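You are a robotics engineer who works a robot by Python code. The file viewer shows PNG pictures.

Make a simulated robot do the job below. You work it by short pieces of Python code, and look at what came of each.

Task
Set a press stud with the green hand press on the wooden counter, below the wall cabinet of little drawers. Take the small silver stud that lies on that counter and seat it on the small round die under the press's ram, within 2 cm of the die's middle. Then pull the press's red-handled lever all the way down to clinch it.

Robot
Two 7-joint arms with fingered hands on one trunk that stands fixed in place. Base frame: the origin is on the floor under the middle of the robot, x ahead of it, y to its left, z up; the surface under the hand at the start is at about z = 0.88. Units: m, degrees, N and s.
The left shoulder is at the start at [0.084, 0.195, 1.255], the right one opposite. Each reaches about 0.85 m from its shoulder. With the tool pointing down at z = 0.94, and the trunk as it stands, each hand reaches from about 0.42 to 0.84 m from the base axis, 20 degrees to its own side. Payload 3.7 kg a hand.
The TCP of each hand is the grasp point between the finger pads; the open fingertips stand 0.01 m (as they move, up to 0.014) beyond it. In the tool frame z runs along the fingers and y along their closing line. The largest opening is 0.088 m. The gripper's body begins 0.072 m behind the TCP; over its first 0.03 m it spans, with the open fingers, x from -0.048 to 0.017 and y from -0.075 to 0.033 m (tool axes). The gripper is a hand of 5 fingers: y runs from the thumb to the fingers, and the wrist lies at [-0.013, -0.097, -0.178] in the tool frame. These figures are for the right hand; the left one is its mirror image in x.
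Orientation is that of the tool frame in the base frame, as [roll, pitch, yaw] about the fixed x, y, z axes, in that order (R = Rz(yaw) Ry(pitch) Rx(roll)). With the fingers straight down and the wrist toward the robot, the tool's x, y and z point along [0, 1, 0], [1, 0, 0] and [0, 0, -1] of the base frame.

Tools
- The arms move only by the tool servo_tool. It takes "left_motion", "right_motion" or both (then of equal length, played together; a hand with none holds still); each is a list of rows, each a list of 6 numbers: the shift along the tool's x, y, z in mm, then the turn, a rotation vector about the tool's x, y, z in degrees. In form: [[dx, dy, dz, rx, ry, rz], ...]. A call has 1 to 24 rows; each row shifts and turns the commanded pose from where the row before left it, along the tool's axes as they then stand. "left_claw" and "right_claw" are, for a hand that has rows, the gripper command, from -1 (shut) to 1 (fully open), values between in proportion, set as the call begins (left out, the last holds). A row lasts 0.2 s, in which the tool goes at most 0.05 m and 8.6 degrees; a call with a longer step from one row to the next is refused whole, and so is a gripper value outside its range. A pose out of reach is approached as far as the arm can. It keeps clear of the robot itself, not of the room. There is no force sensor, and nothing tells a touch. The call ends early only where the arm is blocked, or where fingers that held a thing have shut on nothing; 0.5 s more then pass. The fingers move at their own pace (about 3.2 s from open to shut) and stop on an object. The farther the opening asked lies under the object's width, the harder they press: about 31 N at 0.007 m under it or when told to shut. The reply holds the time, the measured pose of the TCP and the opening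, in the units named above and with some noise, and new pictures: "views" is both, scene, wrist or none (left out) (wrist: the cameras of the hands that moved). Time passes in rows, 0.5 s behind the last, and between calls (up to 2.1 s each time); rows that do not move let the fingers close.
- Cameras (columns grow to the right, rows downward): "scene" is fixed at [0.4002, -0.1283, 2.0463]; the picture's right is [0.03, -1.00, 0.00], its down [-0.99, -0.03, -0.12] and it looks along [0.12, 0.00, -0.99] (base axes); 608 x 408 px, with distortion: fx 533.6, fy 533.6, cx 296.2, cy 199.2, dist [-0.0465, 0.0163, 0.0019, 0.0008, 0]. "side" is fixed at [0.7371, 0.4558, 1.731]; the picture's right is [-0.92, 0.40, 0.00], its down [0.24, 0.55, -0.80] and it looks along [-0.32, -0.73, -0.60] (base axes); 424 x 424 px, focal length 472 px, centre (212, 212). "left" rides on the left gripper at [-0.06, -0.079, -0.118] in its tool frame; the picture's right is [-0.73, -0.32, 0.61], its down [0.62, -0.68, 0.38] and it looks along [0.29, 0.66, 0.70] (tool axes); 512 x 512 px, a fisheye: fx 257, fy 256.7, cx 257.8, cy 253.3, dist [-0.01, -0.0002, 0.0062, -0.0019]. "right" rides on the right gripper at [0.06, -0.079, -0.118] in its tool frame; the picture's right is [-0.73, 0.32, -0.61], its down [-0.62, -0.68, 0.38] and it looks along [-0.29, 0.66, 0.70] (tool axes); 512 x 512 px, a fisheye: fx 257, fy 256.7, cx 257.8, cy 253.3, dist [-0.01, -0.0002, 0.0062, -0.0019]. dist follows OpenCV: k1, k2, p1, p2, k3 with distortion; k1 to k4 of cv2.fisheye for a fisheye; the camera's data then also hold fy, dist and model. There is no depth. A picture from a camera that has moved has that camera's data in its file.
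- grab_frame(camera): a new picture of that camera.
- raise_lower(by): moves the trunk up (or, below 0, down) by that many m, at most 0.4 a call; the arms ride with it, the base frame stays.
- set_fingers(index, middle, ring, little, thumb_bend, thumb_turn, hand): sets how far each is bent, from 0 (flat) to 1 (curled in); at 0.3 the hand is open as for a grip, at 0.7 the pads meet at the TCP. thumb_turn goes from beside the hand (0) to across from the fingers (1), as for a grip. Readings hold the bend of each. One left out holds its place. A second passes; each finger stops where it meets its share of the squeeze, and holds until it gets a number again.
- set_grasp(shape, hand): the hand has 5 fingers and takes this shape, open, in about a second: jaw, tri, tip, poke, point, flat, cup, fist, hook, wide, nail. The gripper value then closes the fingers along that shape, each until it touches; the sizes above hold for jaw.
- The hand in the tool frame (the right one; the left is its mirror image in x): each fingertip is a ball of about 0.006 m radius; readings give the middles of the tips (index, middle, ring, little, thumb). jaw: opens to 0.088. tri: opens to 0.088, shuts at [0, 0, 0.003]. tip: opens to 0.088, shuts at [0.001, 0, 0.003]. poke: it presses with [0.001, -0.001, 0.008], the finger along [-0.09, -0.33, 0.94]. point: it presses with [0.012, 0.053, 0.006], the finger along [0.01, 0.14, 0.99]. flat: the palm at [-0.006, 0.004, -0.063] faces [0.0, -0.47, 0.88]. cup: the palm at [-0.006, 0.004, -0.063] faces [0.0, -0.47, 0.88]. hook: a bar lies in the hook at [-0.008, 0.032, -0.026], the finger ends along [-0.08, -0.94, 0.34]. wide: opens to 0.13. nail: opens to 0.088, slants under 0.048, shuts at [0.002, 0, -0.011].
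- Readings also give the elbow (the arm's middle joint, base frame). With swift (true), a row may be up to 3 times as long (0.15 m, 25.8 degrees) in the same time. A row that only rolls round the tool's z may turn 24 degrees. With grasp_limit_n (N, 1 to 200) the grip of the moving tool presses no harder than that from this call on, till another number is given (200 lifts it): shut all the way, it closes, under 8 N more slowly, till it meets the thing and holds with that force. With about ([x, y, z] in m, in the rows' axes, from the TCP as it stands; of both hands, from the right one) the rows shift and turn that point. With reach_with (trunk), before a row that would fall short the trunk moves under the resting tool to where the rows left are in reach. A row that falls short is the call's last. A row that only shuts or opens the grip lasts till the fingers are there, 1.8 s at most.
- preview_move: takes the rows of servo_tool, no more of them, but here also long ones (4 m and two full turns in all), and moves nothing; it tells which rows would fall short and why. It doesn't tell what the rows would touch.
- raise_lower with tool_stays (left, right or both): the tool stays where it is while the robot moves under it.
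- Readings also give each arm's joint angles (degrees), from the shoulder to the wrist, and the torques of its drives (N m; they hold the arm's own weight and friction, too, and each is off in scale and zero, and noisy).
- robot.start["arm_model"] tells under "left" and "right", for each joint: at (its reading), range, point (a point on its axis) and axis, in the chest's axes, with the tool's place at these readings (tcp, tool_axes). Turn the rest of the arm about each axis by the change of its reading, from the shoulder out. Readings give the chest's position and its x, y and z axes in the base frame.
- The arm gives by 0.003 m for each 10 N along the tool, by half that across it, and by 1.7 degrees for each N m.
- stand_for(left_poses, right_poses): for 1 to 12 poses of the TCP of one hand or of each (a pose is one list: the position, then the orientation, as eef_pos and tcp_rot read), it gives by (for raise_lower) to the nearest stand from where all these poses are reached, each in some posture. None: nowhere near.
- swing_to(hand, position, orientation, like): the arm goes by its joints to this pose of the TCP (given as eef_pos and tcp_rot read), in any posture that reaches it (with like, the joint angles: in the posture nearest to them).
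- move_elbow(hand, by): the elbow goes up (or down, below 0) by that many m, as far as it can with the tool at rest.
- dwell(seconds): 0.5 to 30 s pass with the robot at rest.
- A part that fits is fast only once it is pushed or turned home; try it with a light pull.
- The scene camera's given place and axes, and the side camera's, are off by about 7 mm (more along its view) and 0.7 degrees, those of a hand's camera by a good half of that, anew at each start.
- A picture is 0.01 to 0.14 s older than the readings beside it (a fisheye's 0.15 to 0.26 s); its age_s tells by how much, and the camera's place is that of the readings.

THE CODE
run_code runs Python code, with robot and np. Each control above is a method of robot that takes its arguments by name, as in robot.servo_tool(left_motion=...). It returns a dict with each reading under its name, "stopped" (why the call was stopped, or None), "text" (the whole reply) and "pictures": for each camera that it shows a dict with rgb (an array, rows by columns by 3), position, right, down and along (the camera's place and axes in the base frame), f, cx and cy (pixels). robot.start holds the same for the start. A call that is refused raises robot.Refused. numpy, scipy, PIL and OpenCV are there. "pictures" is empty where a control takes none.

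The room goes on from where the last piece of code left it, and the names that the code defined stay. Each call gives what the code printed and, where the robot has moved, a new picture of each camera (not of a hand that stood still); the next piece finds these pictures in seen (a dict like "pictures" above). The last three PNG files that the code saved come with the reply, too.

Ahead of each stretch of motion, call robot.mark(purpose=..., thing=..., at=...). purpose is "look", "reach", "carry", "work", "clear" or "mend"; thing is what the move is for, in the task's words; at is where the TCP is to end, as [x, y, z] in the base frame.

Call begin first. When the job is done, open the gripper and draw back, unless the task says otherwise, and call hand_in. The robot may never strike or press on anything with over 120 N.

Request:
begin()

```text
The code runs in /workdir/runs/start0.
t: 0.0
left_eef_pos: [0.5257, 0.0925, 1.5075]
left_tcp_rot: [179.9, 0.0, 90.1]
left_gripper_width: 0.0876
left_shape: jaw
left_bend: [0.3, 0.3, 0.3, 0.3, 0.3, 0.97]
left_fingertips: [[-0.0048, 0.049, 0.0023], [0.0089, 0.0502, 0.0035], [0.0231, 0.0501, -0.0001], [0.0365, 0.0474, -0.0157], [-0.0006, -0.05, 0.0006]]
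left_joint angles: [140.2, 23.5, -76.2, 70.4, -89.8, 107.4, -132.4]
left_joint torques: [12.66, -2.7, 2.98, -2.61, -0.07, -0.4, 0.03]
left_elbow: [0.3104, 0.3009, 1.4776]
right_eef_pos: [0.4518, -0.3908, 1.3958]
right_tcp_rot: [-180.0, 0.1, 90.0]
right_gripper_width: 0.0876
right_shape: jaw
right_bend: [0.3, 0.3, 0.3, 0.3, 0.3, 0.97]
right_fingertips: [[0.0047, 0.05, 0.0013], [-0.0092, 0.0493, 0.0027], [-0.0225, 0.0499, 0.0002], [-0.0357, 0.048, -0.0163], [-0.0002, -0.0496, 0.0006]]
right_joint angles: [18.4, 128.1, 12.6, 97.4, 123.5, -70.7, 14.4]
right_joint torques: [5.54, 10.42, 6.41, -3.93, -0.08, 0.43, -0.04]
right_elbow: [0.0691, -0.4532, 1.4658]
trunk travel left (down, up): [-0.273, 0.143]
chest position: [0.0634, -0.0002, 1.2573]
chest axes: [[0.9934, 0.0, -0.1151], [0.0, 1.0, 0.0], [0.1151, 0.0, 0.9934]]
at 0 s; pictures: scene, right, left, side
```

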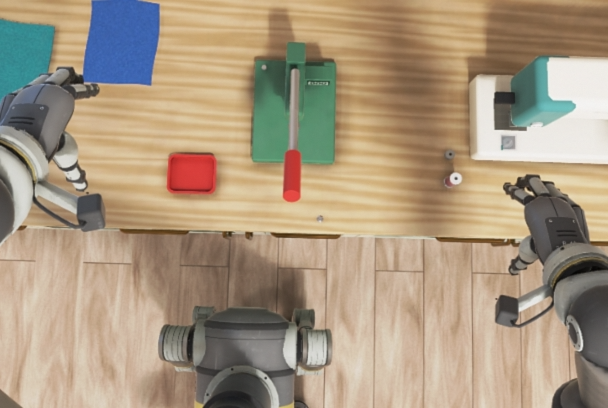

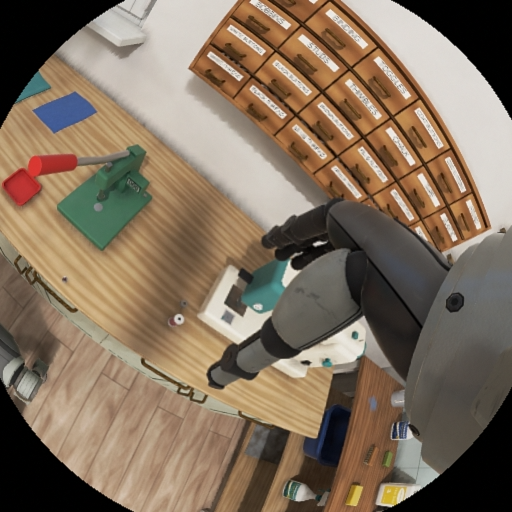

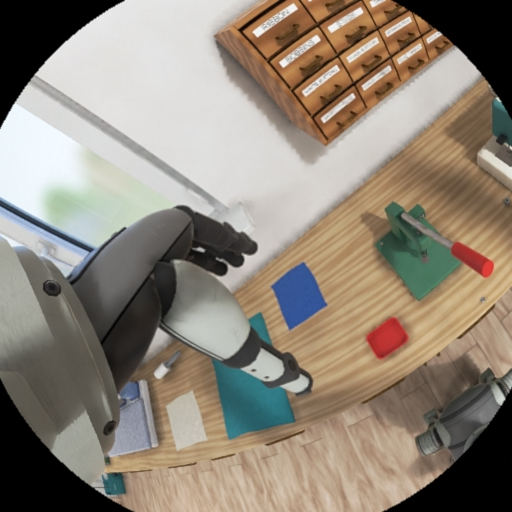

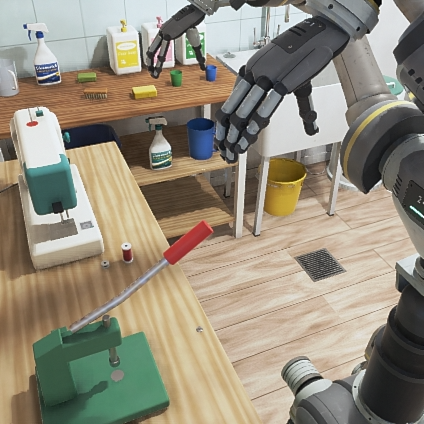

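```python
import cv2, json
from PIL import Image
S=robot.start
print(S.keys())
P=S['pictures']
for k,v in P.items():
    print(k,{a:(b if a!='rgb' else b.shape) for a,b in v.items()})
print(json.dumps(S['arm_model'],default=lambda x:np.array(x).tolist()))
def crop(p,x0,y0,x1,y1,s,name):
    im=Image.fromarray(p['rgb'][y0:y1,x0:x1]).resize(((x1-x0)*s,(y1-y0)*s),Image.BICUBIC); im.save(name)
crop(P['scene'],230,20,370,240,5,'a.png')
crop(P['side'],20,200,240,424,5,'b.png')
crop(P['right'],0,120,200,340,5,'c.png')
```

```text
dict_keys(['stopped', 'text', 't', 'left_eef_pos', 'left_tcp_rot', 'left_gripper_width', 'left_shape', 'left_bend', 'left_fingertips', 'left_joint angles', 'left_joint torques', 'left_elbow', 'right_eef_pos', 'right_tcp_rot', 'right_gripper_width', 'right_shape', 'right_bend', 'right_fingertips', 'right_joint angles', 'right_joint torques', 'right_elbow', 'trunk travel left (down, up)', 'chest position', 'chest axes', 'pictures', 'arm_model'])
scene {'position': array([ 0.4002, -0.1283,  2.0463]), 'right': array([ 0.0265, -0.9997,  0.    ]), 'down': array([-0.9929, -0.0263, -0.1164]), 'along': array([ 0.1164,  0.0031, -0.9932]), 'f': 533.6, 'cx': 296.2, 'cy': 199.2, 'fy': 533.6, 'dist': array([-0.0465,  0.0163,  0.0019,  0.0008,  0.    ]), 'model': 'radial', 'age_s': 0.043, 'rgb': (408, 608, 3)}
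right {'position': array([ 0.3732, -0.3322,  1.513 ]), 'right': array([ 0.3226, -0.7247,  0.6087]), 'down': array([-0.6809, -0.6245, -0.3827]), 'along': array([ 0.6576, -0.291 , -0.695 ]), 'f': 257.0, 'cx': 257.8, 'cy': 253.3, 'fy': 256.7, 'dist': array([-0.01  , -0.0002,  0.0062, -0.0019]), 'model': 'fisheye', 'age_s': 0.189, 'rgb': (512, 512, 3)}
left {'position': array([0.446 , 0.033 , 1.6249]), 'right': array([-0.3216, -0.7267, -0.607 ]), 'down': array([-0.6808,  0.623 , -0.3851]), 'along': array([ 0.6581,  0.2894, -0.6951]), 'f': 257.0, 'cx': 257.8, 'cy': 253.3, 'fy': 256.7, 'dist': array([-0.01  , -0.0002,  0.0062, -0.0019]), 'model': 'fisheye', 'age_s': 0.179, 'rgb': (512, 512, 3)}
side {'position': array([0.7371, 0.4558, 1.731 ]), 'right': array([-0.9182,  0.396 ,  0.    ]), 'down': array([ 0.2387,  0.5535, -0.7979]), 'along': array([-0.316 , -0.7327, -0.6028]), 'f': 472.5, 'cx': 212.0, 'cy': 212.0, 'age_s': 0.037, 'rgb': (424, 424, 3)}
{"left": {"at": [140.16, 23.54, -76.2, 70.39, -89.82, 107.41, -132.37], "range": [[-66.0, 170.0], [-23.0, 147.0], [-147.0, 147.0], [2.0, 144.0], [-164.0, 164.0], [-115.0, 115.0], [-172.0, 172.0]], "point": [[0.02, 0.125, 0.0], [0.02, 0.195, 0.0], [0.0786, 0.2349, 0.0703], [0.2174, 0.3012, 0.2478], [0.2588, 0.2522, 0.3281], [0.3128, 0.105, 0.4661], [0.3508, 0.105, 0.4264]], "axis": [[0.0, -1.0, 0.0], [-0.7678, 0.0, 0.6406], [-0.5873, -0.3995, -0.7039], [0.8067, -0.2187, -0.549], [-0.2587, 0.7046, -0.6608], [0.5338, 0.6744, 0.5101], [-0.6908, -0.0002, 0.7231]], "slides": [false, false, false, false, false, false, false], "tcp": [0.4298, 0.0924, 0.3008], "tool_axes": [[-0.0006, 1.0, -0.0003], [0.9932, 0.0006, 0.1165], [0.1165, -0.0002, -0.9932]]}, "right": {"at": [18.38, 128.13, 12.59, 97.39, 123.47, -70.72, 14.4], "range": [[-66.0,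 170.0], [-23.0, 147.0], [-147.0, 147.0], [2.0, 144.0], [-164.0, 164.0], [-115.0, 115.0], [-172.0, 172.0]], "point": [[0.02, -0.125, 0.0], [0.02, -0.195, 0.0], [0.0006, -0.2735, 0.0585], [-0.0186, -0.4528, 0.2091], [0.0664, -0.4526, 0.2668], [0.2523, -0.4036, 0.3485], [0.2902, -0.4036, 0.3087]], "axis": [[0.0, -1.0, 0.0], [-0.949, 0.0, -0.3153], [-0.1947, -0.7867, 0.5859], [-0.4489, 0.6026, 0.6599], [0.8899, 0.2346, 0.3912], [0.1801, -0.9686, 0.1713], [0.6894, 0.0001, -0.7244]], "slides": [false, false, false, false, false, false, false], "tcp": [0.3689, -0.3909, 0.183], "tool_axes": [[0.0001, 1.0, 0.0002], [0.9934, -0.0001, 0.1147], [0.1147, 0.0002, -0.9934]]}}
at 0 s; pictures: a.png, b.png, c.png
```

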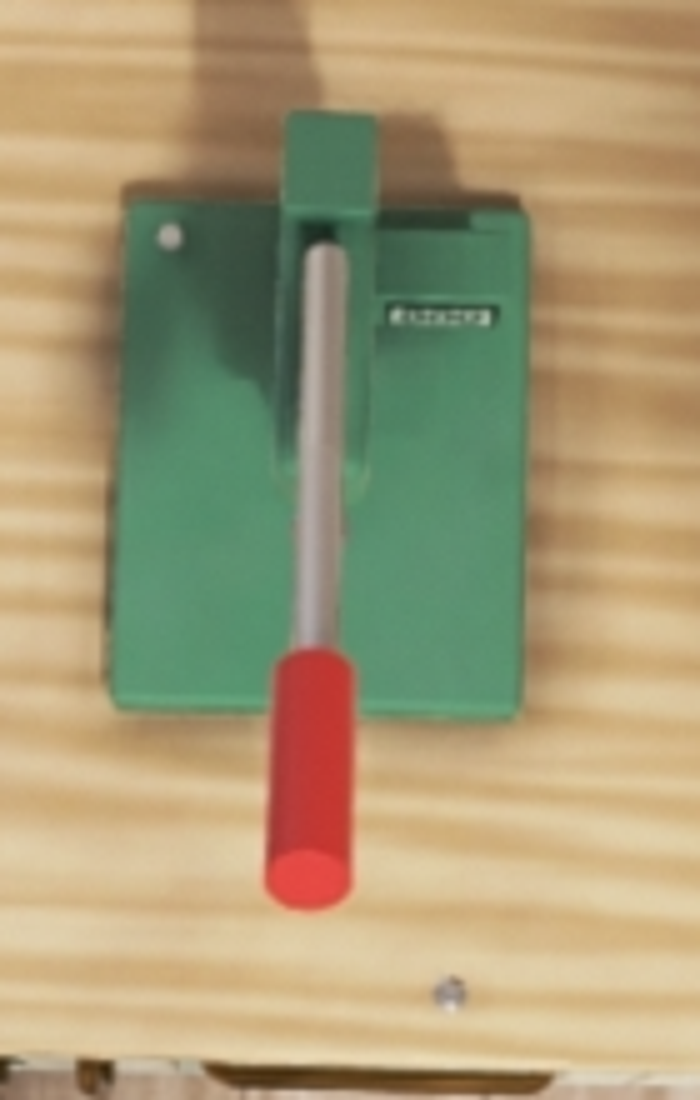

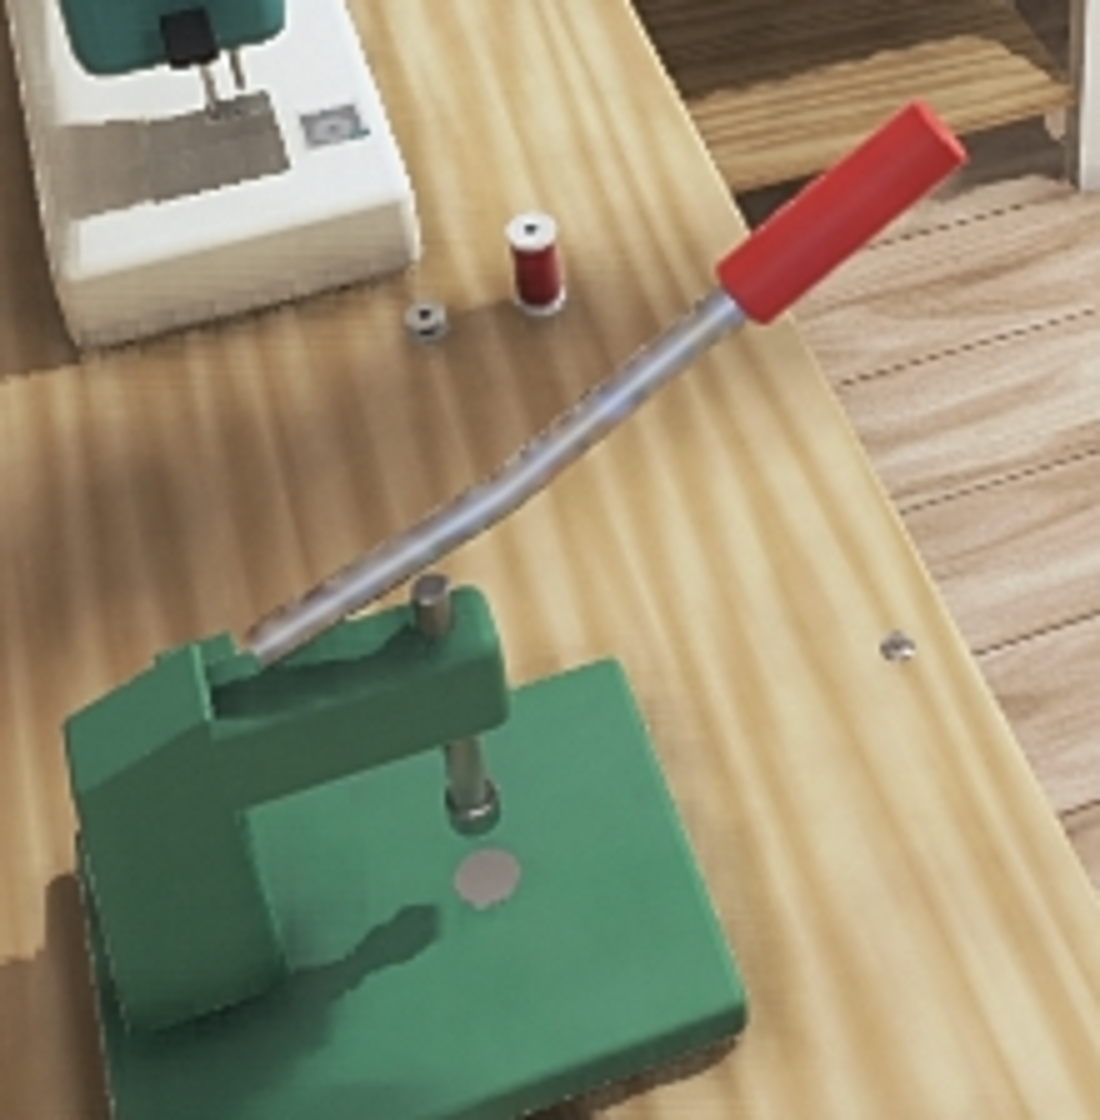

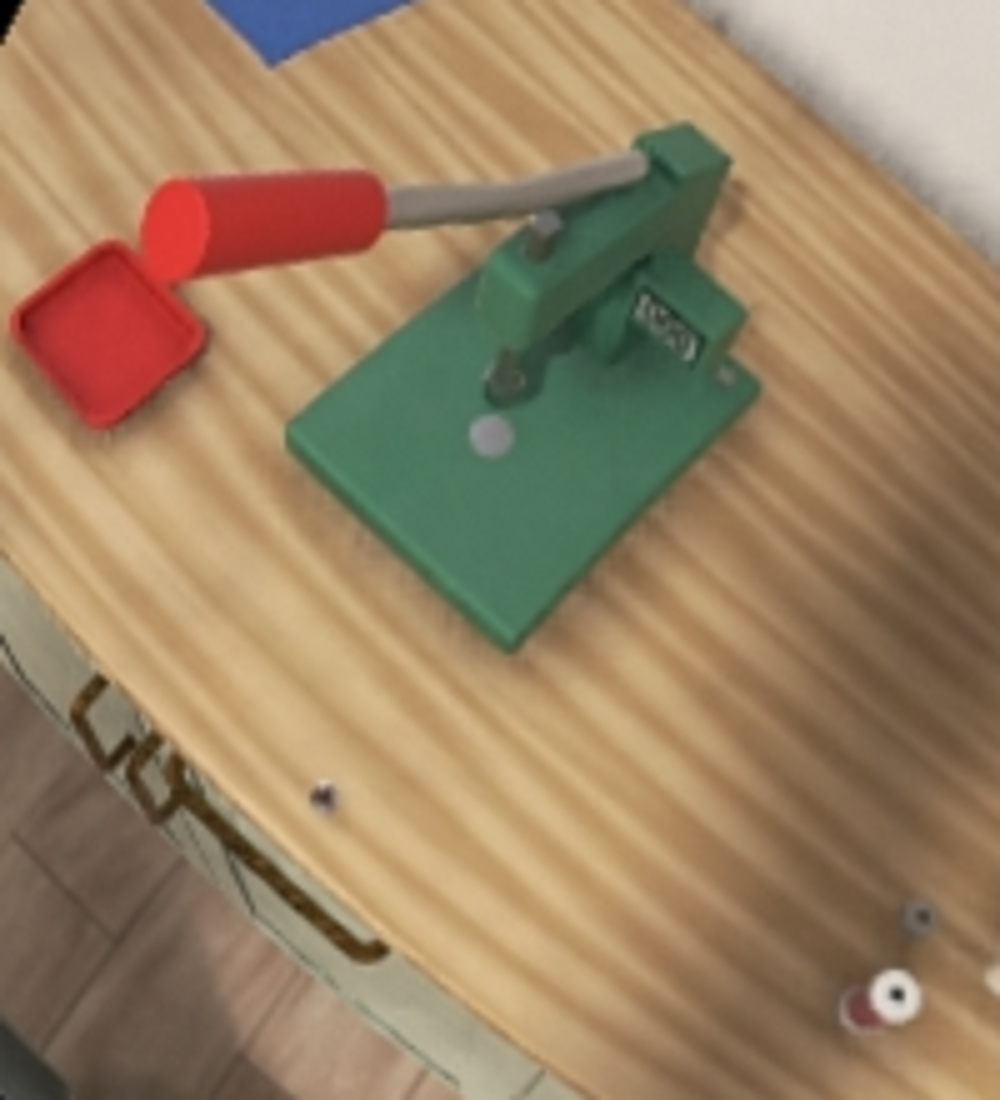

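```python
from scipy.spatial.transform import Rotation as Rot
def ray(p,u,v):
    f=p['f'];fy=p.get('fy',f)
    K=np.array([[f,0,p['cx']],[0,fy,p['cy']],[0,0,1.]])
    pt=np.array([[[u,v]]],float)
    m=p.get('model')
    if m=='fisheye':
        xd=(u-p['cx'])/f; yd=(v-p['cy'])/fy; td=np.hypot(xd,yd); k=p['dist']; t=td
        for _ in range(30): t=td/(1+k[0]*t**2+k[1]*t**4+k[2]*t**6+k[3]*t**8)
        d=np.array([np.sin(t)*xd/td,np.sin(t)*yd/td,np.cos(t)])
    elif m=='radial':
        x,y=cv2.undistortPoints(pt,K,np.array(p['dist']))[0,0]; d=np.array([x,y,1])
    else:
        d=np.array([(u-p['cx'])/f,(v-p['cy'])/fy,1])
    w=d[0]*np.array(p['right'])+d[1]*np.array(p['down'])+d[2]*np.array(p['along'])
    return np.array(p['position']),w/np.linalg.norm(w)
def proj(p,X):
    X=np.asarray(X,float)-p['position']
    x,y,z=X@p['right'],X@p['down'],X@p['along']
    f=p['f'];fy=p.get('fy',f);m=p.get('model')
    if m=='fisheye':
        r=np.hypot(x,y);t=np.arctan2(r,z);k=p['dist'];td=t*(1+k[0]*t**2+k[1]*t**4+k[2]*t**6+k[3]*t**8)
        a,b=td*x/r,td*y/r
    elif m=='radial':
        a0,b0=x/z,y/z;k1,k2,p1,p2,k3=p['dist'];r2=a0*a0+b0*b0;g=1+k1*r2+k2*r2**2+k3*r2**3
        a=a0*g+2*p1*a0*b0+p2*(r2+2*a0*a0);b=b0*g+p1*(r2+2*b0*b0)+2*p2*a0*b0
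    else: a,b=x/z,y/z
    return np.stack([p['cx']+f*a,p['cy']+fy*b],-1)
def tri(obs):
    A=np.zeros((3,3));b=np.zeros(3)
    rs=[ray(*o) for o in obs]
    for o,d in rs:
        M=np.eye(3)-np.outer(d,d);A+=M;b+=M@o
    X=np.linalg.solve(A,b)
    return X,[round(float(np.linalg.norm(np.cross(X-o,d))),4) for o,d in rs]
def onz(p,u,v,z):
    o,d=ray(p,u,v);return o+d*(z-o[2])/d[2]
def avg(cam,n=8):
    fr=[robot.grab_frame(camera=cam) for _ in range(n)]
    ps=[f['pictures'][cam] for f in fr]
    p=dict(ps[-1]);p['rgb']=np.mean([q['rgb'].astype(float) for q in ps],0).round().astype(np.uint8)
    for k in ['position','right','down','along']: p[k]=np.mean([q[k] for q in ps],0)
    return p
from PIL import ImageDraw
def cropg(p,x0,y0,x1,y1,s,name,step=10,pts=None):
    im=Image.fromarray(p['rgb'][y0:y1,x0:x1]).resize(((x1-x0)*s,(y1-y0)*s),Image.BICUBIC)
    d=ImageDraw.Draw(im)
    for x in range((x0//step+1)*step,x1,step):
        X=(x-x0+.5)*s; d.line([X,0,X,6],fill='yellow'); d.text((X+2,6),str(x),fill='cyan')
    for y in range((y0//step+1)*step,y1,step):
        Y=(y-y0+.5)*s; d.line([0,Y,6,Y],fill='yellow'); d.text((8,Y-4),str(y),fill='cyan')
    if pts is not None:
        for u,v in pts:
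            X=(u-x0+.5)*s;Y=(v-y0+.5)*s; d.ellipse([X-2,Y-2,X+2,Y+2],outline='magenta')
    im.save(name)
A0={c:avg(c) for c in ['scene','side','left','right']}
print(robot.grab_frame(camera='scene')['text'])
cropg(A0['left'],360,180,512,330,7,'a.png')
cropg(A0['side'],180,310,220,350,20,'b.png',5)
cropg(A0['scene'],300,198,340,238,20,'c.png',5)
```

```text
taken
at 0 s; pictures: a.png, b.png, c.png
```

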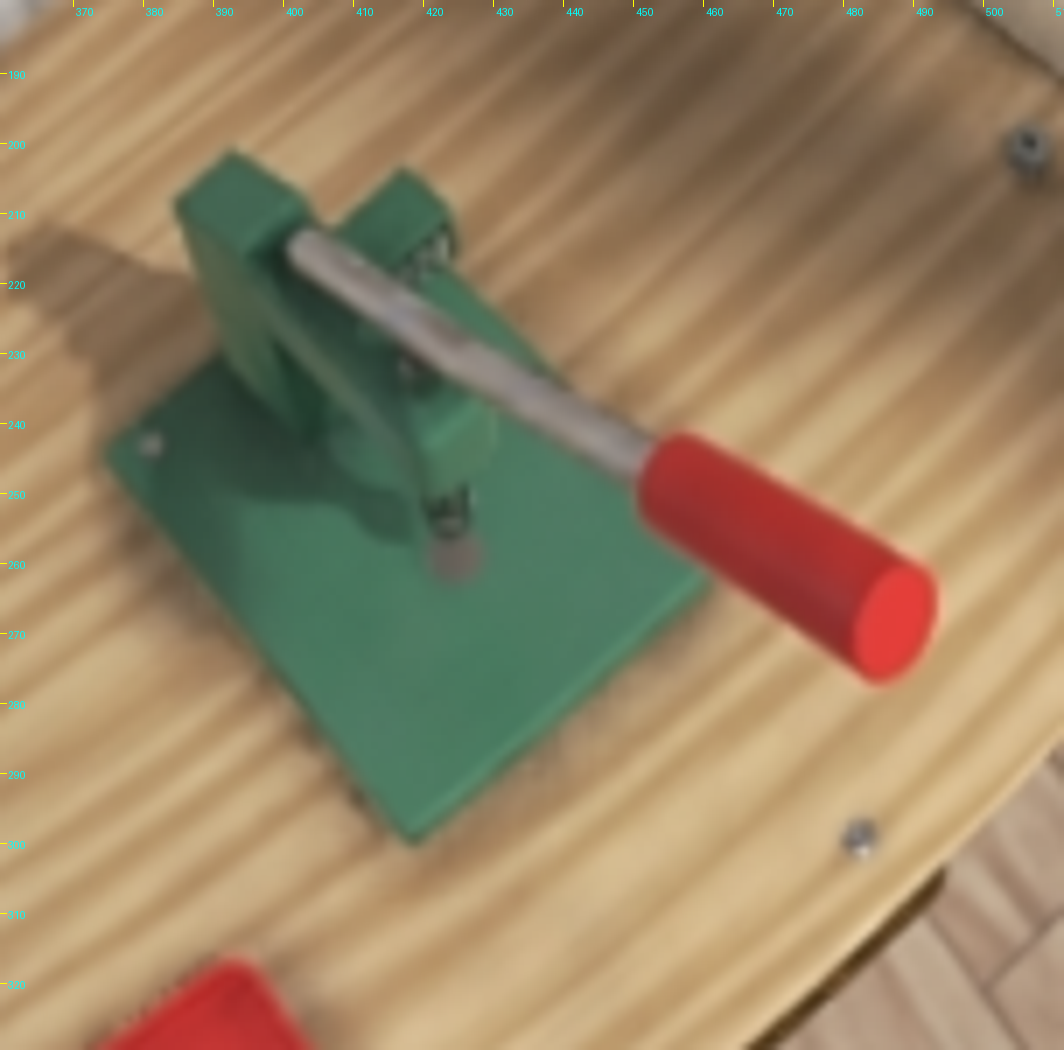

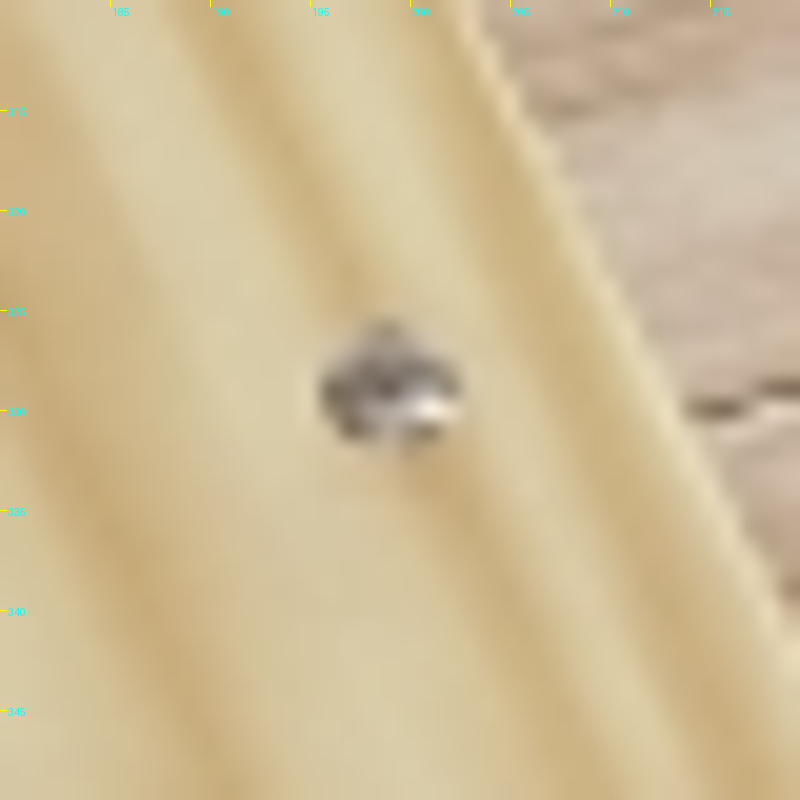

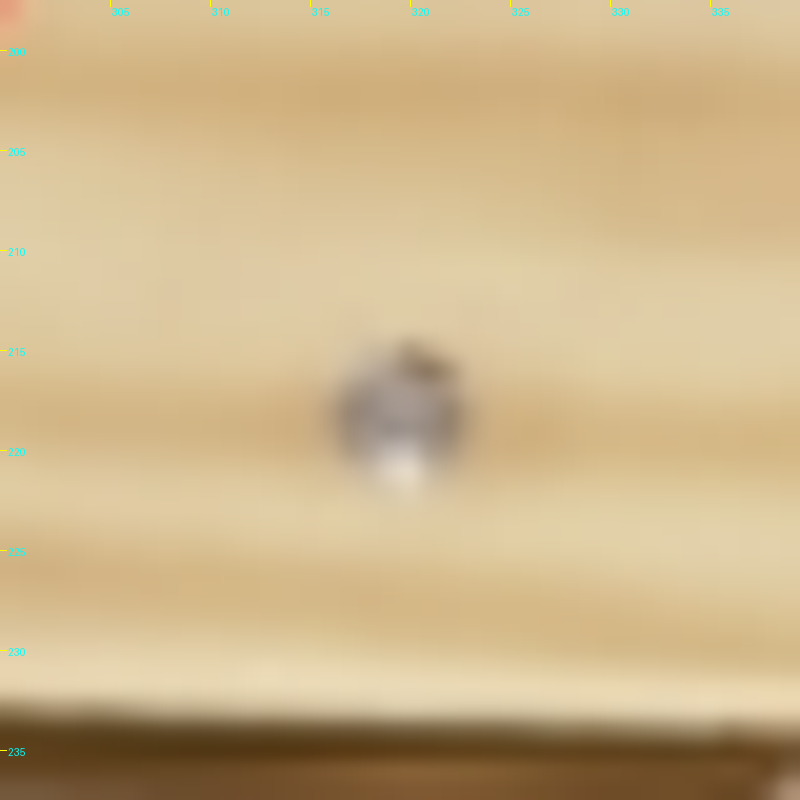

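```python
cropg(A0['side'],25,290,185,424,7,'a.png')
cropg(A0['right'],15,135,165,295,7,'b.png')
cropg(A0['scene'],240,30,350,210,6,'c.png')
```

```text
at 0 s; pictures: a.png, b.png, c.png
```

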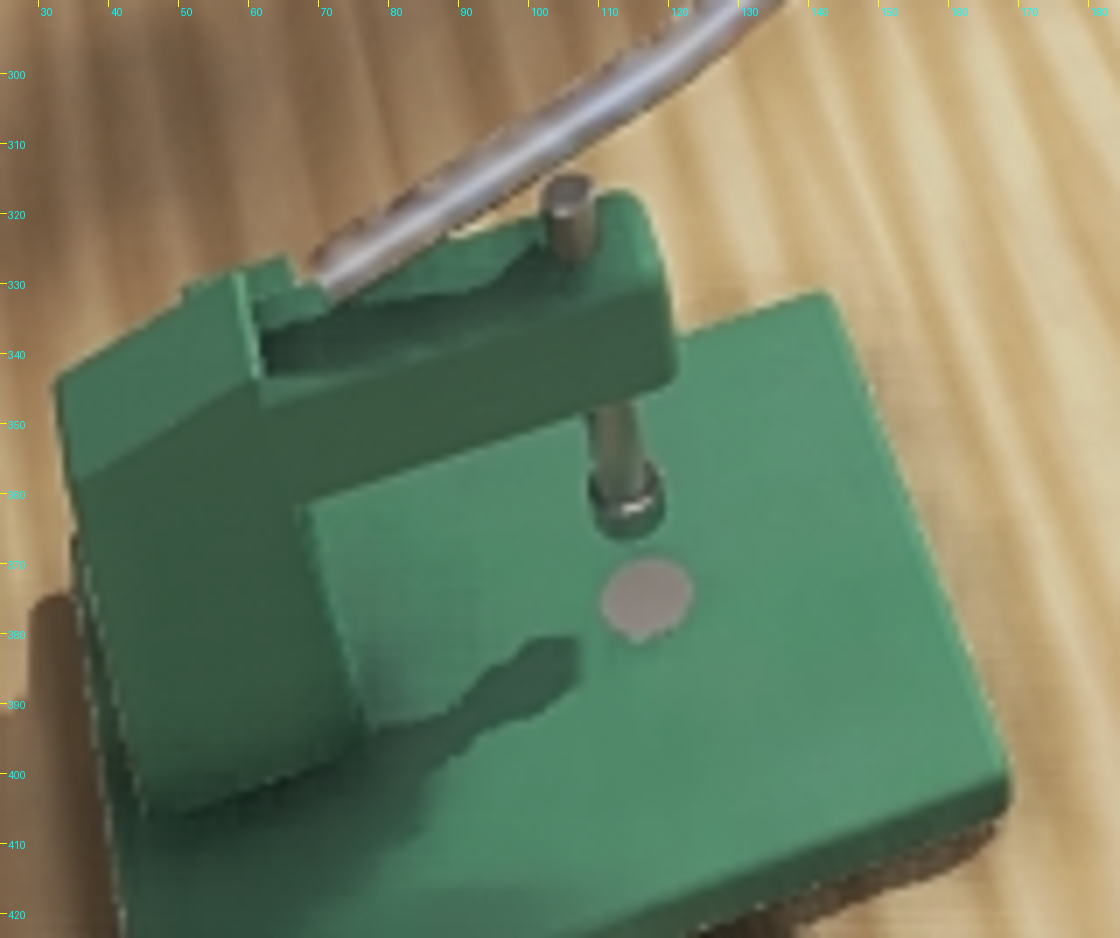

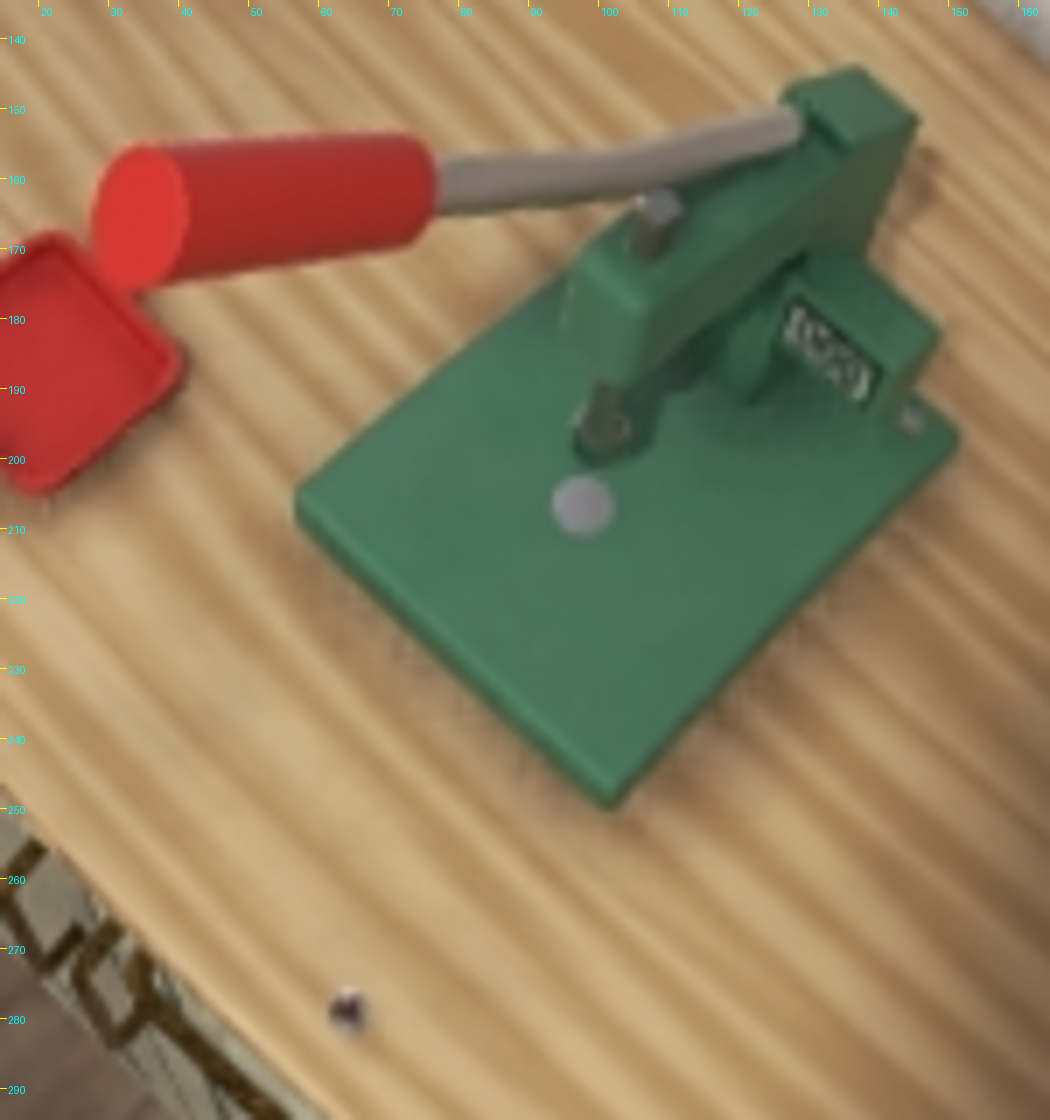

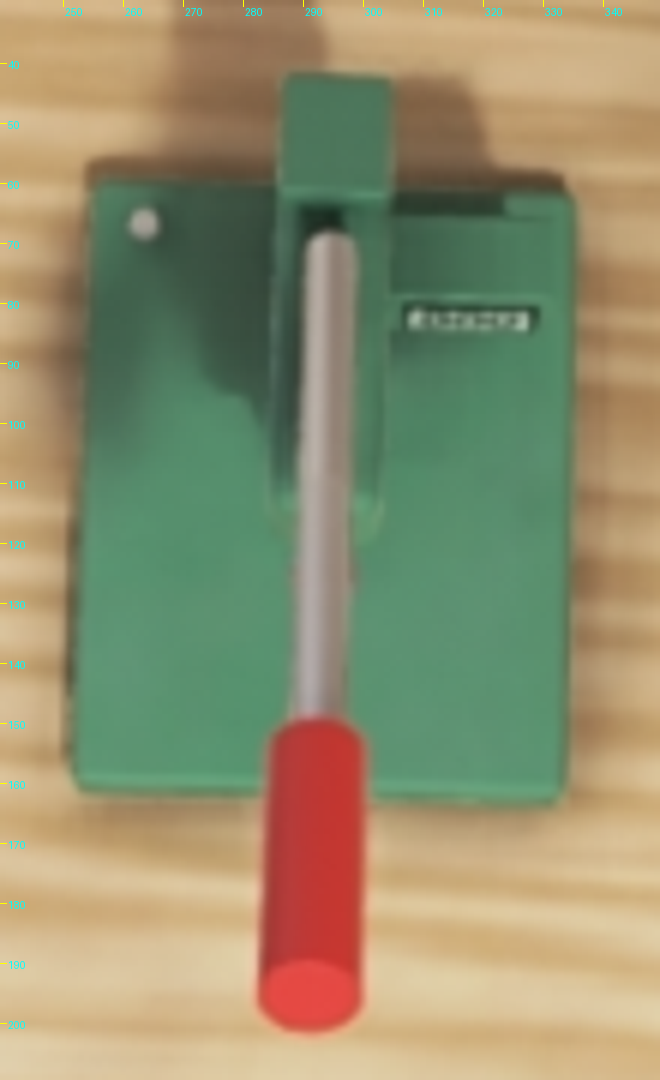

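```python
def cp(x0,y0,s): return lambda X,Y:(x0+X/s-.5,y0+Y/s-.5)
sd=cp(25,290,7); rt=cp(15,135,7); sc=cp(240,30,6); lf=cp(360,180,7)
sd5=cp(20,200,5); rt5=cp(0,120,5)
OB={
'stud':{'side':(199,329.2),'scene':(319.5,218.4),'right':rt(349,1012),'left':lf(860,837)},
'die':{'side':sd(647,599),'right':rt(583,506),'left':lf(454,559)},
'hend':{'side':sd5(941,130),'right':rt(140,218),'left':lf(895,624),'scene':sc(310,996)},
'ramtop':{'side':sd(569,192),'right':rt(659,206)},
'cFL':{'side':sd(1008,770),'right':rt(297,492),'left':lf(413,834),'scene':sc(72,783)},
'cFR':{'side':sd(828,290),'right':rt(610,793),'scene':sc(567,796)},
'cBR':{'right':rt(960,430),'scene':sc(578,194)},
'cBL':{'left':lf(102,452),'scene':sc(91,180)},
'screw':{'left':lf(151,445),'scene':sc(144,224)},
'colBL':{'side':sd(54,384),'scene':sc(285,72),'left':lf(174,204),'right':rt(858,65)},
'colBR':{'scene':sc(393,76),'left':lf(233,150),'right':rt(918,119)},
'bob':{'side':sd5(425,315),'right':rt5(922,916),'left':lf(1029,143),'scene':(449,154)},
'spool':{'side':sd5(531,230),'right':rt5(897,994),'scene':(455.5,178)},
'levroot':{'side':sd(322,279),'right':rt(800,121),'left':lf(298,243),'scene':sc(332,238)},
'hstart':{'side':sd5(740,297),'right':rt(415,189),'left':lf(670,482),'scene':sc(318,745)},
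}
OB['colBL']['side']=sd(76,484); OB['colBR']['side']=sd(54,384)
for k,o in OB.items():
    X,e=tri([(A0[c],*uv) for c,uv in o.items()]);print(k,X.round(4),e)
from scipy.optimize import least_squares
def adj(p,d):
    q=dict(p);R=Rot.from_rotvec(d[3:]).as_matrix()
    q['position']=p['position']+d[:3]
    for k in['right','down','along']:q[k]=R@p[k]
    return q
cams=['scene','side','left','right'];names=list(OB)
sig={'scene':(.005,.45),'side':(.005,.45),'left':(.0025,.27),'right':(.0025,.27)}
def res(x):
    r=[];C={}
    for i,c in enumerate(cams):
        d=x[6*i:6*i+6];C[c]=adj(A0[c],d);r+=list(d[:3]/sig[c][0])+list(d[3:]/np.radians(sig[c][1]))
    for j,k in enumerate(names):
        X=x[24+3*j:27+3*j]
        for c,uv in OB[k].items(): r+=list((proj(C[c],X)-uv)/(0.5 if k not in('levroot','hstart') else 2))
    return np.array(r)
x0=np.r_[np.zeros(24),np.concatenate([tri([(A0[c],*uv) for c,uv in OB[k].items()])[0] for k in names])]
s=least_squares(res,x0,loss='soft_l1')
C0={c:adj(A0[c],s.x[6*i:6*i+6]) for i,c in enumerate(cams)}
for i,c in enumerate(cams):print(c,s.x[6*i:6*i+3].round(4),np.degrees(s.x[6*i+3:6*i+6]).round(2))
PT={k:s.x[24+3*j:27+3*j] for j,k in enumerate(names)}
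for k in names:print(k,PT[k].round(4),{c:(proj(C0[c],PT[k])-uv).round(1).tolist() for c,uv in OB[k].items()})
```

```text
stud [ 0.4945 -0.1799  0.891 ] [0.0004, 0.0035, 0.0049, 0.0041]
die [ 0.6906 -0.1205  0.9136] [0.002, 0.0033, 0.0052]
hend [ 0.4999 -0.1198  1.2303] [0.0033, 0.0049, 0.0023, 0.0024]
ramtop [ 0.6912 -0.1223  1.0867] [0.0011, 0.0011]
cFL [ 0.6148 -0.0326  0.9116] [0.0013, 0.005, 0.0053, 0.0067]
cFR [ 0.6148 -0.206   0.9143] [0.0011, 0.0019, 0.002]
cBR [ 0.8442 -0.2045  0.9059] [0.0004, 0.0004]
cBL [ 0.8374 -0.0283  0.9118] [0.0064, 0.0064]
screw [ 0.8206 -0.0477  0.916 ] [0.0048, 0.0048]
colBL [ 0.8185 -0.103   1.0574] [0.0024, 0.0065, 0.0053, 0.0027]
colBR [ 0.8193 -0.1359  1.0562] [0.0049, 0.0049, 0.0014, 0.0024]
bob [ 0.6397 -0.4559  0.9084] [0.0008, 0.0029, 0.0041, 0.0023]
spool [ 0.5824 -0.4575  0.9462] [0.0022, 0.0022, 0.0007]
levroot [ 0.755  -0.1199  1.0831] [0.0034, 0.0055, 0.0044, 0.0052]
hstart [ 0.5752 -0.1205  1.1803] [0.0042, 0.0071, 0.0038, 0.0036]
scene [ 0.0013  0.0025 -0.0109] [-0.38  0.01  0.19]
side [ 0.004   0.0015 -0.0009] [0.33 0.33 0.49]
left [ 0.001  -0.0006  0.001 ] [ 0.17 -0.3   0.05]
right [-0.0036 -0.0003  0.0005] [-0.06  0.   -0.04]
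stud [ 0.4965 -0.1813  0.8807] {'side': [0.0, -0.1], 'scene': [0.0, -0.1], 'right': [-0.1, 0.1], 'left': [-0.2, 0.0]}
die [ 0.6953 -0.1192  0.9051] {'side': [0.2, 0.2], 'right': [-0.0, -0.1], 'left': [0.2, -0.5]}
hend [ 0.5018 -0.1204  1.2256] {'side': [-0.2, 0.1], 'right': [-0.2, 0.0], 'left': [0.2, -0.1], 'scene': [-0.1, -0.0]}
ramtop [ 0.6951 -0.1197  1.0789] {'side': [0.1, 0.0], 'right': [0.1, -0.0]}
cFL [ 0.6174 -0.0323  0.9024] {'side': [0.1, -0.1], 'right': [-0.4, 0.1], 'left': [-0.5, 0.2], 'scene': [0.8, -0.5]}
cFR [ 0.6171 -0.2075  0.9022] {'side': [0.1, -0.1], 'right': [0.5, 0.2], 'scene': [-0.5, -0.0]}
cBR [ 0.8407 -0.207   0.9076] {'right': [0.7, 0.0], 'scene': [-0.3, 0.2]}
cBL [ 0.8382 -0.0294  0.9133] {'left': [-0.4, -0.1], 'scene': [0.1, 0.2]}
screw [ 0.8213 -0.0492  0.917 ] {'left': [0.3, 0.1], 'scene': [-0.1, -0.1]}
colBL [ 0.823  -0.1023  1.0498] {'side': [-0.3, -0.0], 'scene': [0.2, 0.4], 'left': [-0.2, 0.1], 'right': [-0.1, -0.1]}
colBR [ 0.8245 -0.1359  1.0478] {'scene': [-0.5, -0.0], 'left': [0.2, 0.0], 'right': [0.5, 0.1], 'side': [0.0, -0.0]}
bob [ 0.6453 -0.4618  0.8932] {'side': [0.1, 0.0], 'right': [-0.2, -0.2], 'left': [-0.1, 0.1], 'scene': [0.4, -0.0]}
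spool [ 0.5862 -0.4636  0.9302] {'side': [-0.2, -0.1], 'right': [-0.2, 0.0], 'scene': [0.0, 0.0]}
levroot [ 0.7585 -0.1194  1.0761] {'side': [-0.9, -0.1], 'right': [-1.4, -0.2], 'left': [0.6, 0.1], 'scene': [0.2, 0.0]}
hstart [ 0.5775 -0.1206  1.1749] {'side': [-0.9, 0.2], 'right': [-2.0, 0.0], 'left': [0.4, -0.5], 'scene': [0.2, -0.2]}
at 0 s; pictures: none, as the robot has not moved
```

```python
def ony(p,u,v,y):
    o,d=ray(p,u,v);return o+d*(y-o[1])/d[1]
c=C0['side']
for n,uv,y in [('ram head bottom centre',sd(630,510),-.1197),('ram head top centre',sd(625,487),-.1197),('ram lowest near',sd(634,540),-.1197+.0105),('ram at head bottom',sd(612,408),-.1197+.017),
  ('head bottom front near',sd(675,380),-.1027),('head bottom back near',sd(305,508),-.1027),('head top front near',sd(662,272),-.1027),('head top back near',sd(265,405),-.1027),
  ('col base front near',sd(368,745),-.1027),('col top near',sd(260,380),-.1027),('ramtop base',sd(575,250),-.1197),
  ('lever root',sd(322,279),-.1197),('lever mid',sd5(500,500),-.12),('lever h',sd5(733,302),-.12),('hend',sd5(941,130),-.12),
  ('hend a',sd5(915,101),-.12),('hend b',sd5(967,158),-.12)]:
    print(n,ony(c,*uv,y).round(4))
print('die width',np.linalg.norm(onz(c,*sd(600,604),.905)-onz(c,*sd(694,594),.905)))
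print('ram head w',np.linalg.norm(ony(c,*sd(589,498),-.12)-ony(c,*sd(665,490),-.12)))
print('stud w',np.linalg.norm(onz(c,195.4,329,.882)-onz(c,202.7,329,.882)))
print('handle w',np.linalg.norm(onz(C0['scene'],*sc(258,996),1.2256)-onz(C0['scene'],*sc(363,996),1.2256)))
for uv in [(100,228),(320,233),(500,238)]: print('edge',onz(C0['scene'],*uv,.88).round(3))
for uv in [(470,75),(472,160),(600,164)]: print('sew',onz(C0['scene'],*uv,.93).round(3))
print('tray',onz(C0['scene'],191,173,.89))
print('sew head',tri([(C0['scene'],547,58),(C0['side'],22,165)]))
cropg(A0['side'],90,335,140,390,18,'a.png',5)
cropg(A0['right'],80,175,125,220,20,'b.png',5)
cropg(A0['right'],50,265,80,295,25,'c.png',5)
```

```text
ram head bottom centre [ 0.6954 -0.1197  0.9469]
ram head top centre [ 0.6956 -0.1197  0.9574]
ram lowest near [ 0.6967 -0.1092  0.9479]
ram at head bottom [ 0.6963 -0.1027  1.0136]
head bottom front near [ 0.6793 -0.1027  1.0166]
head bottom back near [ 0.7746 -0.1027  1.0133]
head top front near [ 0.6779 -0.1027  1.0593]
head top back near [ 0.7768 -0.1027  1.056 ]
col base front near [ 0.7762 -0.1027  0.9077]
col top near [ 0.7763 -0.1027  1.0655]
ramtop base [ 0.6965 -0.1197  1.0574]
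lever root [ 0.7571 -0.1197  1.0747]
lever mid [ 0.667  -0.12    1.1117]
lever h [ 0.5787 -0.12    1.1739]
hend [ 0.5017 -0.12    1.2261]
hend a [ 0.5111 -0.12    1.2414]
hend b [ 0.4919 -0.12    1.2107]
die width 0.026253613691509206
ram head w 0.021525212066473027
stud w 0.016321252788249637
handle w 0.0267624643550351
edge [0.461 0.295 0.88 ]
edge [ 0.465 -0.183  0.88 ]
edge [ 0.466 -0.576  0.88 ]
sew [ 0.814 -0.497  0.93 ]
sew [ 0.626 -0.499  0.93 ]
sew [ 0.627 -0.776  0.93 ]
tray [0.58608625 0.1011039  0.89      ]
sew head (array([ 0.77279416, -0.56073933,  1.15535487]), [0.0065, 0.0065])
at 0 s; pictures: a.png, b.png, c.png
```

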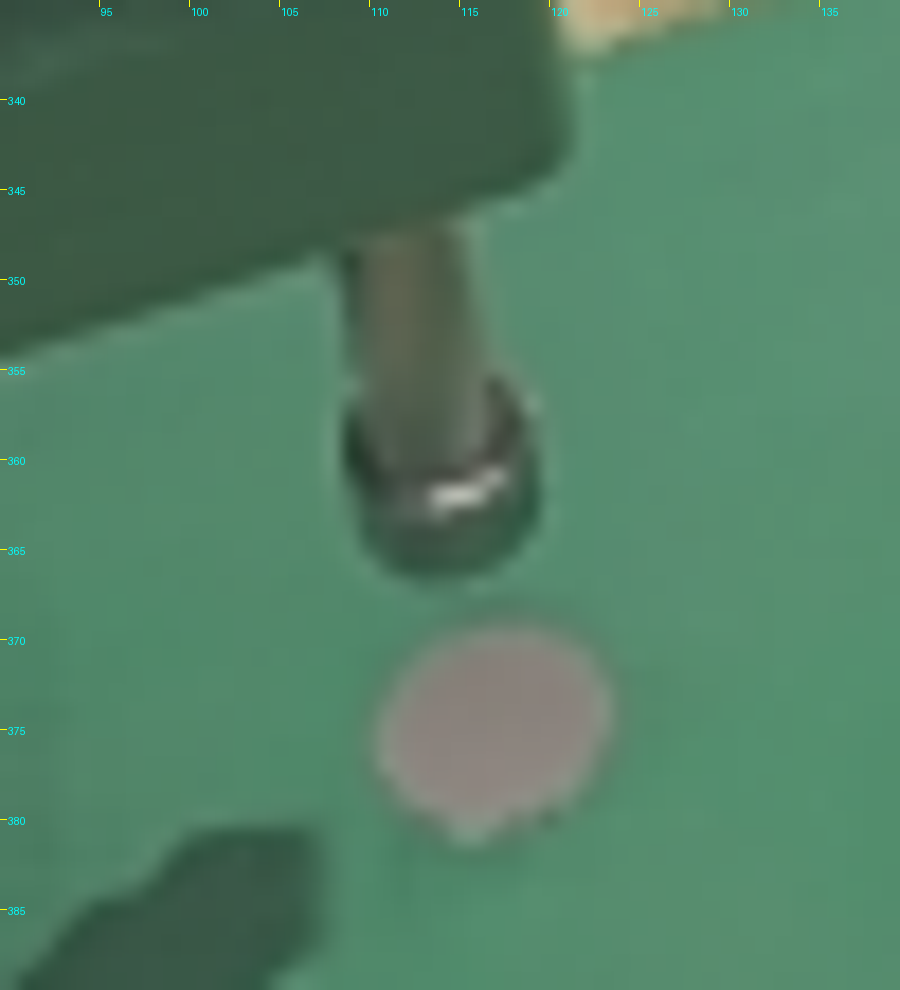

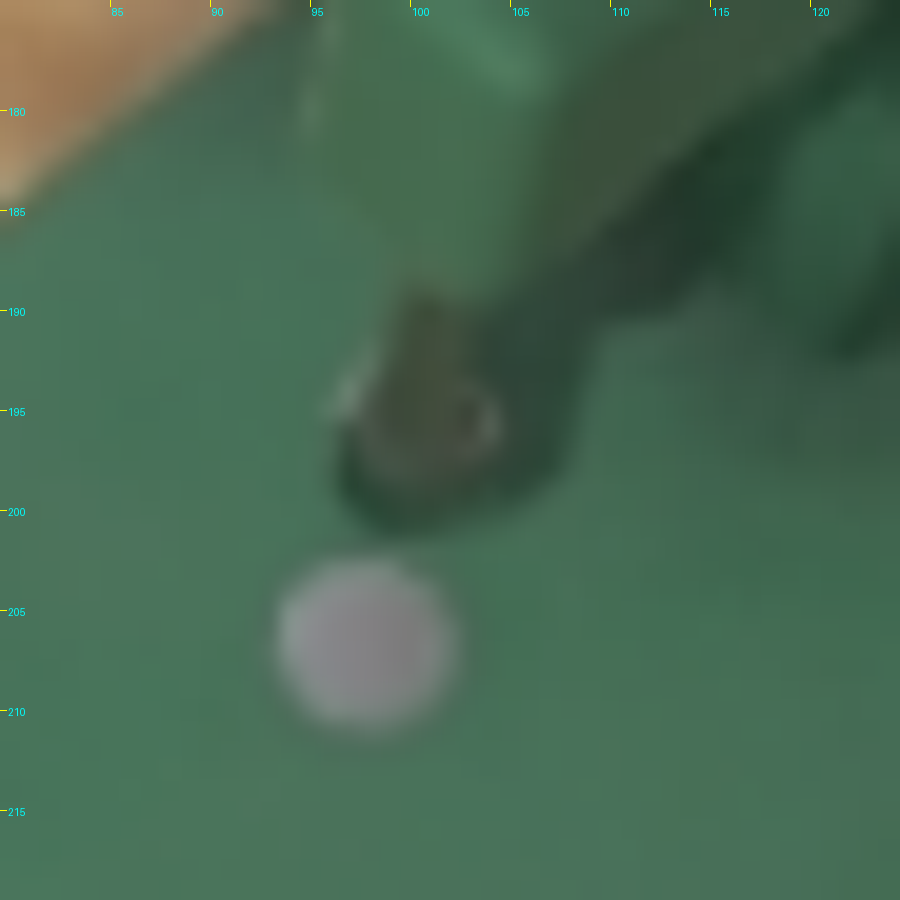

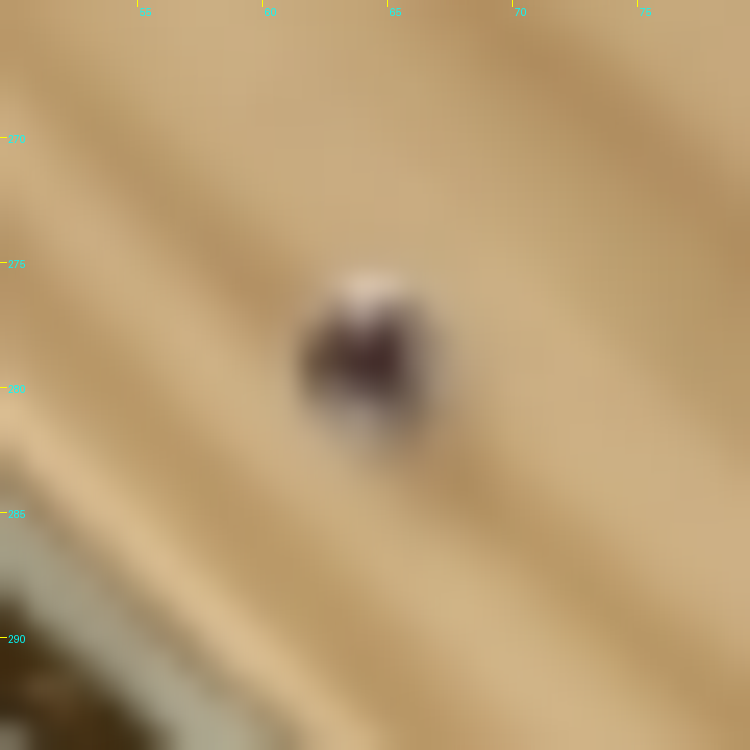

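```python
from scipy.spatial.transform import Slerp
last=robot.start
def RM(rpy): return Rot.from_euler('xyz',rpy,degrees=True).as_matrix()
def rpy(R): return Rot.from_matrix(R).as_euler('xyz',degrees=True)
def pose(r=None,h='right'):
    r=r or last
    return np.array(r[h+'_eef_pos']),RM(r[h+'_tcp_rot'])
R0=np.array([[0,1,0],[1,0,0],[0,0,-1.]]).T
def Rx(a):return Rot.from_euler('x',a,degrees=True).as_matrix()
def Ry(a):return Rot.from_euler('y',a,degrees=True).as_matrix()
def Rz(a):return Rot.from_euler('z',a,degrees=True).as_matrix()
def rows_from(p,R,poses):
    out=[]
    for q,Q in poses:
        out.append(list(R.T@(q-p)*1000)+list(np.degrees(Rot.from_matrix(R.T@Q).as_rotvec())));p,R=q,Q
    return [[float(x) for x in r] for r in out]
from scipy.interpolate import PchipInterpolator, CubicSpline
def path(p,R,wps,n,ease=True):
    ps=np.array([p]+[np.array(w[0],float) for w in wps]);Rs=Rot.from_matrix(np.array([R]+[w[1] for w in wps]))
    seg=np.maximum(np.linalg.norm(np.diff(ps,axis=0),axis=1)/.05,np.degrees((Rs[:-1].inv()*Rs[1:]).magnitude())/8.6)+1e-6
    t=np.r_[0,np.cumsum(seg)];t/=t[-1]
    u=np.arange(1,n+1)/n
    if ease: u=0.35*u+0.65*(3*u**2-2*u**3)
    u=np.clip(u,0,1)
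    f=PchipInterpolator(t,ps);sl=Slerp(t,Rs)
    return [(f(a),sl(a).as_matrix()) for a in u]
def show(r,h='right'):
    print('t',r['t'],'stopped',r['stopped'])
    for k in ['eef_pos','tcp_rot','gripper_width','shape','bend','fingertips','joint angles','joint torques','elbow']: print(' ',k,np.array(r[h+'_'+k]).tolist())
    print('  chest',r['chest position'])
p,R=pose()
ps=path(p,R,[((0.48,-0.25,1.10),R0),((0.4965,-0.183,0.95),R0)],16)
print(robot.preview_move(right_motion=rows_from(p,R,ps))['text'])
Rl=Rx(30)@R0
print(Rl)
ps2=[(np.array([0.4965,-0.183,0.95]),R0),(np.array([0.4965,-0.183,0.88]),R0),(np.array([0.4965,-0.183,0.95]),R0),(np.array([0.68,-0.18,0.93]),Rl),(np.array([0.695,-0.12,0.905]),Rl)]
print(robot.preview_move(right_motion=rows_from(p,R,ps2))['text'])
cropg(A0['side'],130,0,350,175,5,'a.png')
```

```text
every row is in reach
right fingertips at the last pose, as now bent (base frame): [[0.546, -0.177, 0.949], [0.547, -0.191, 0.948], [0.547, -0.205, 0.951], [0.545, -0.218, 0.967], [0.447, -0.182, 0.95]]
[[ 0.         1.         0.       ]
 [ 0.8660254  0.         0.5      ]
 [ 0.5        0.        -0.8660254]]
right hand would fall short: row 4, 5 (row 4: joint 1, 2 at its end (1 is at the shoulder); short by 0.031 m and 5.0 degrees; another posture of the arm reaches the last pose; with reach_with the robot looks for a place from which the rows are in reach)
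right fingertips at the last pose, as now bent (base frame): [[0.744, -0.114, 0.907], [0.745, -0.125, 0.899], [0.745, -0.139, 0.894], [0.743, -0.158, 0.902], [0.645, -0.119, 0.905]]
at 0 s; pictures: scene, side, a.png
```

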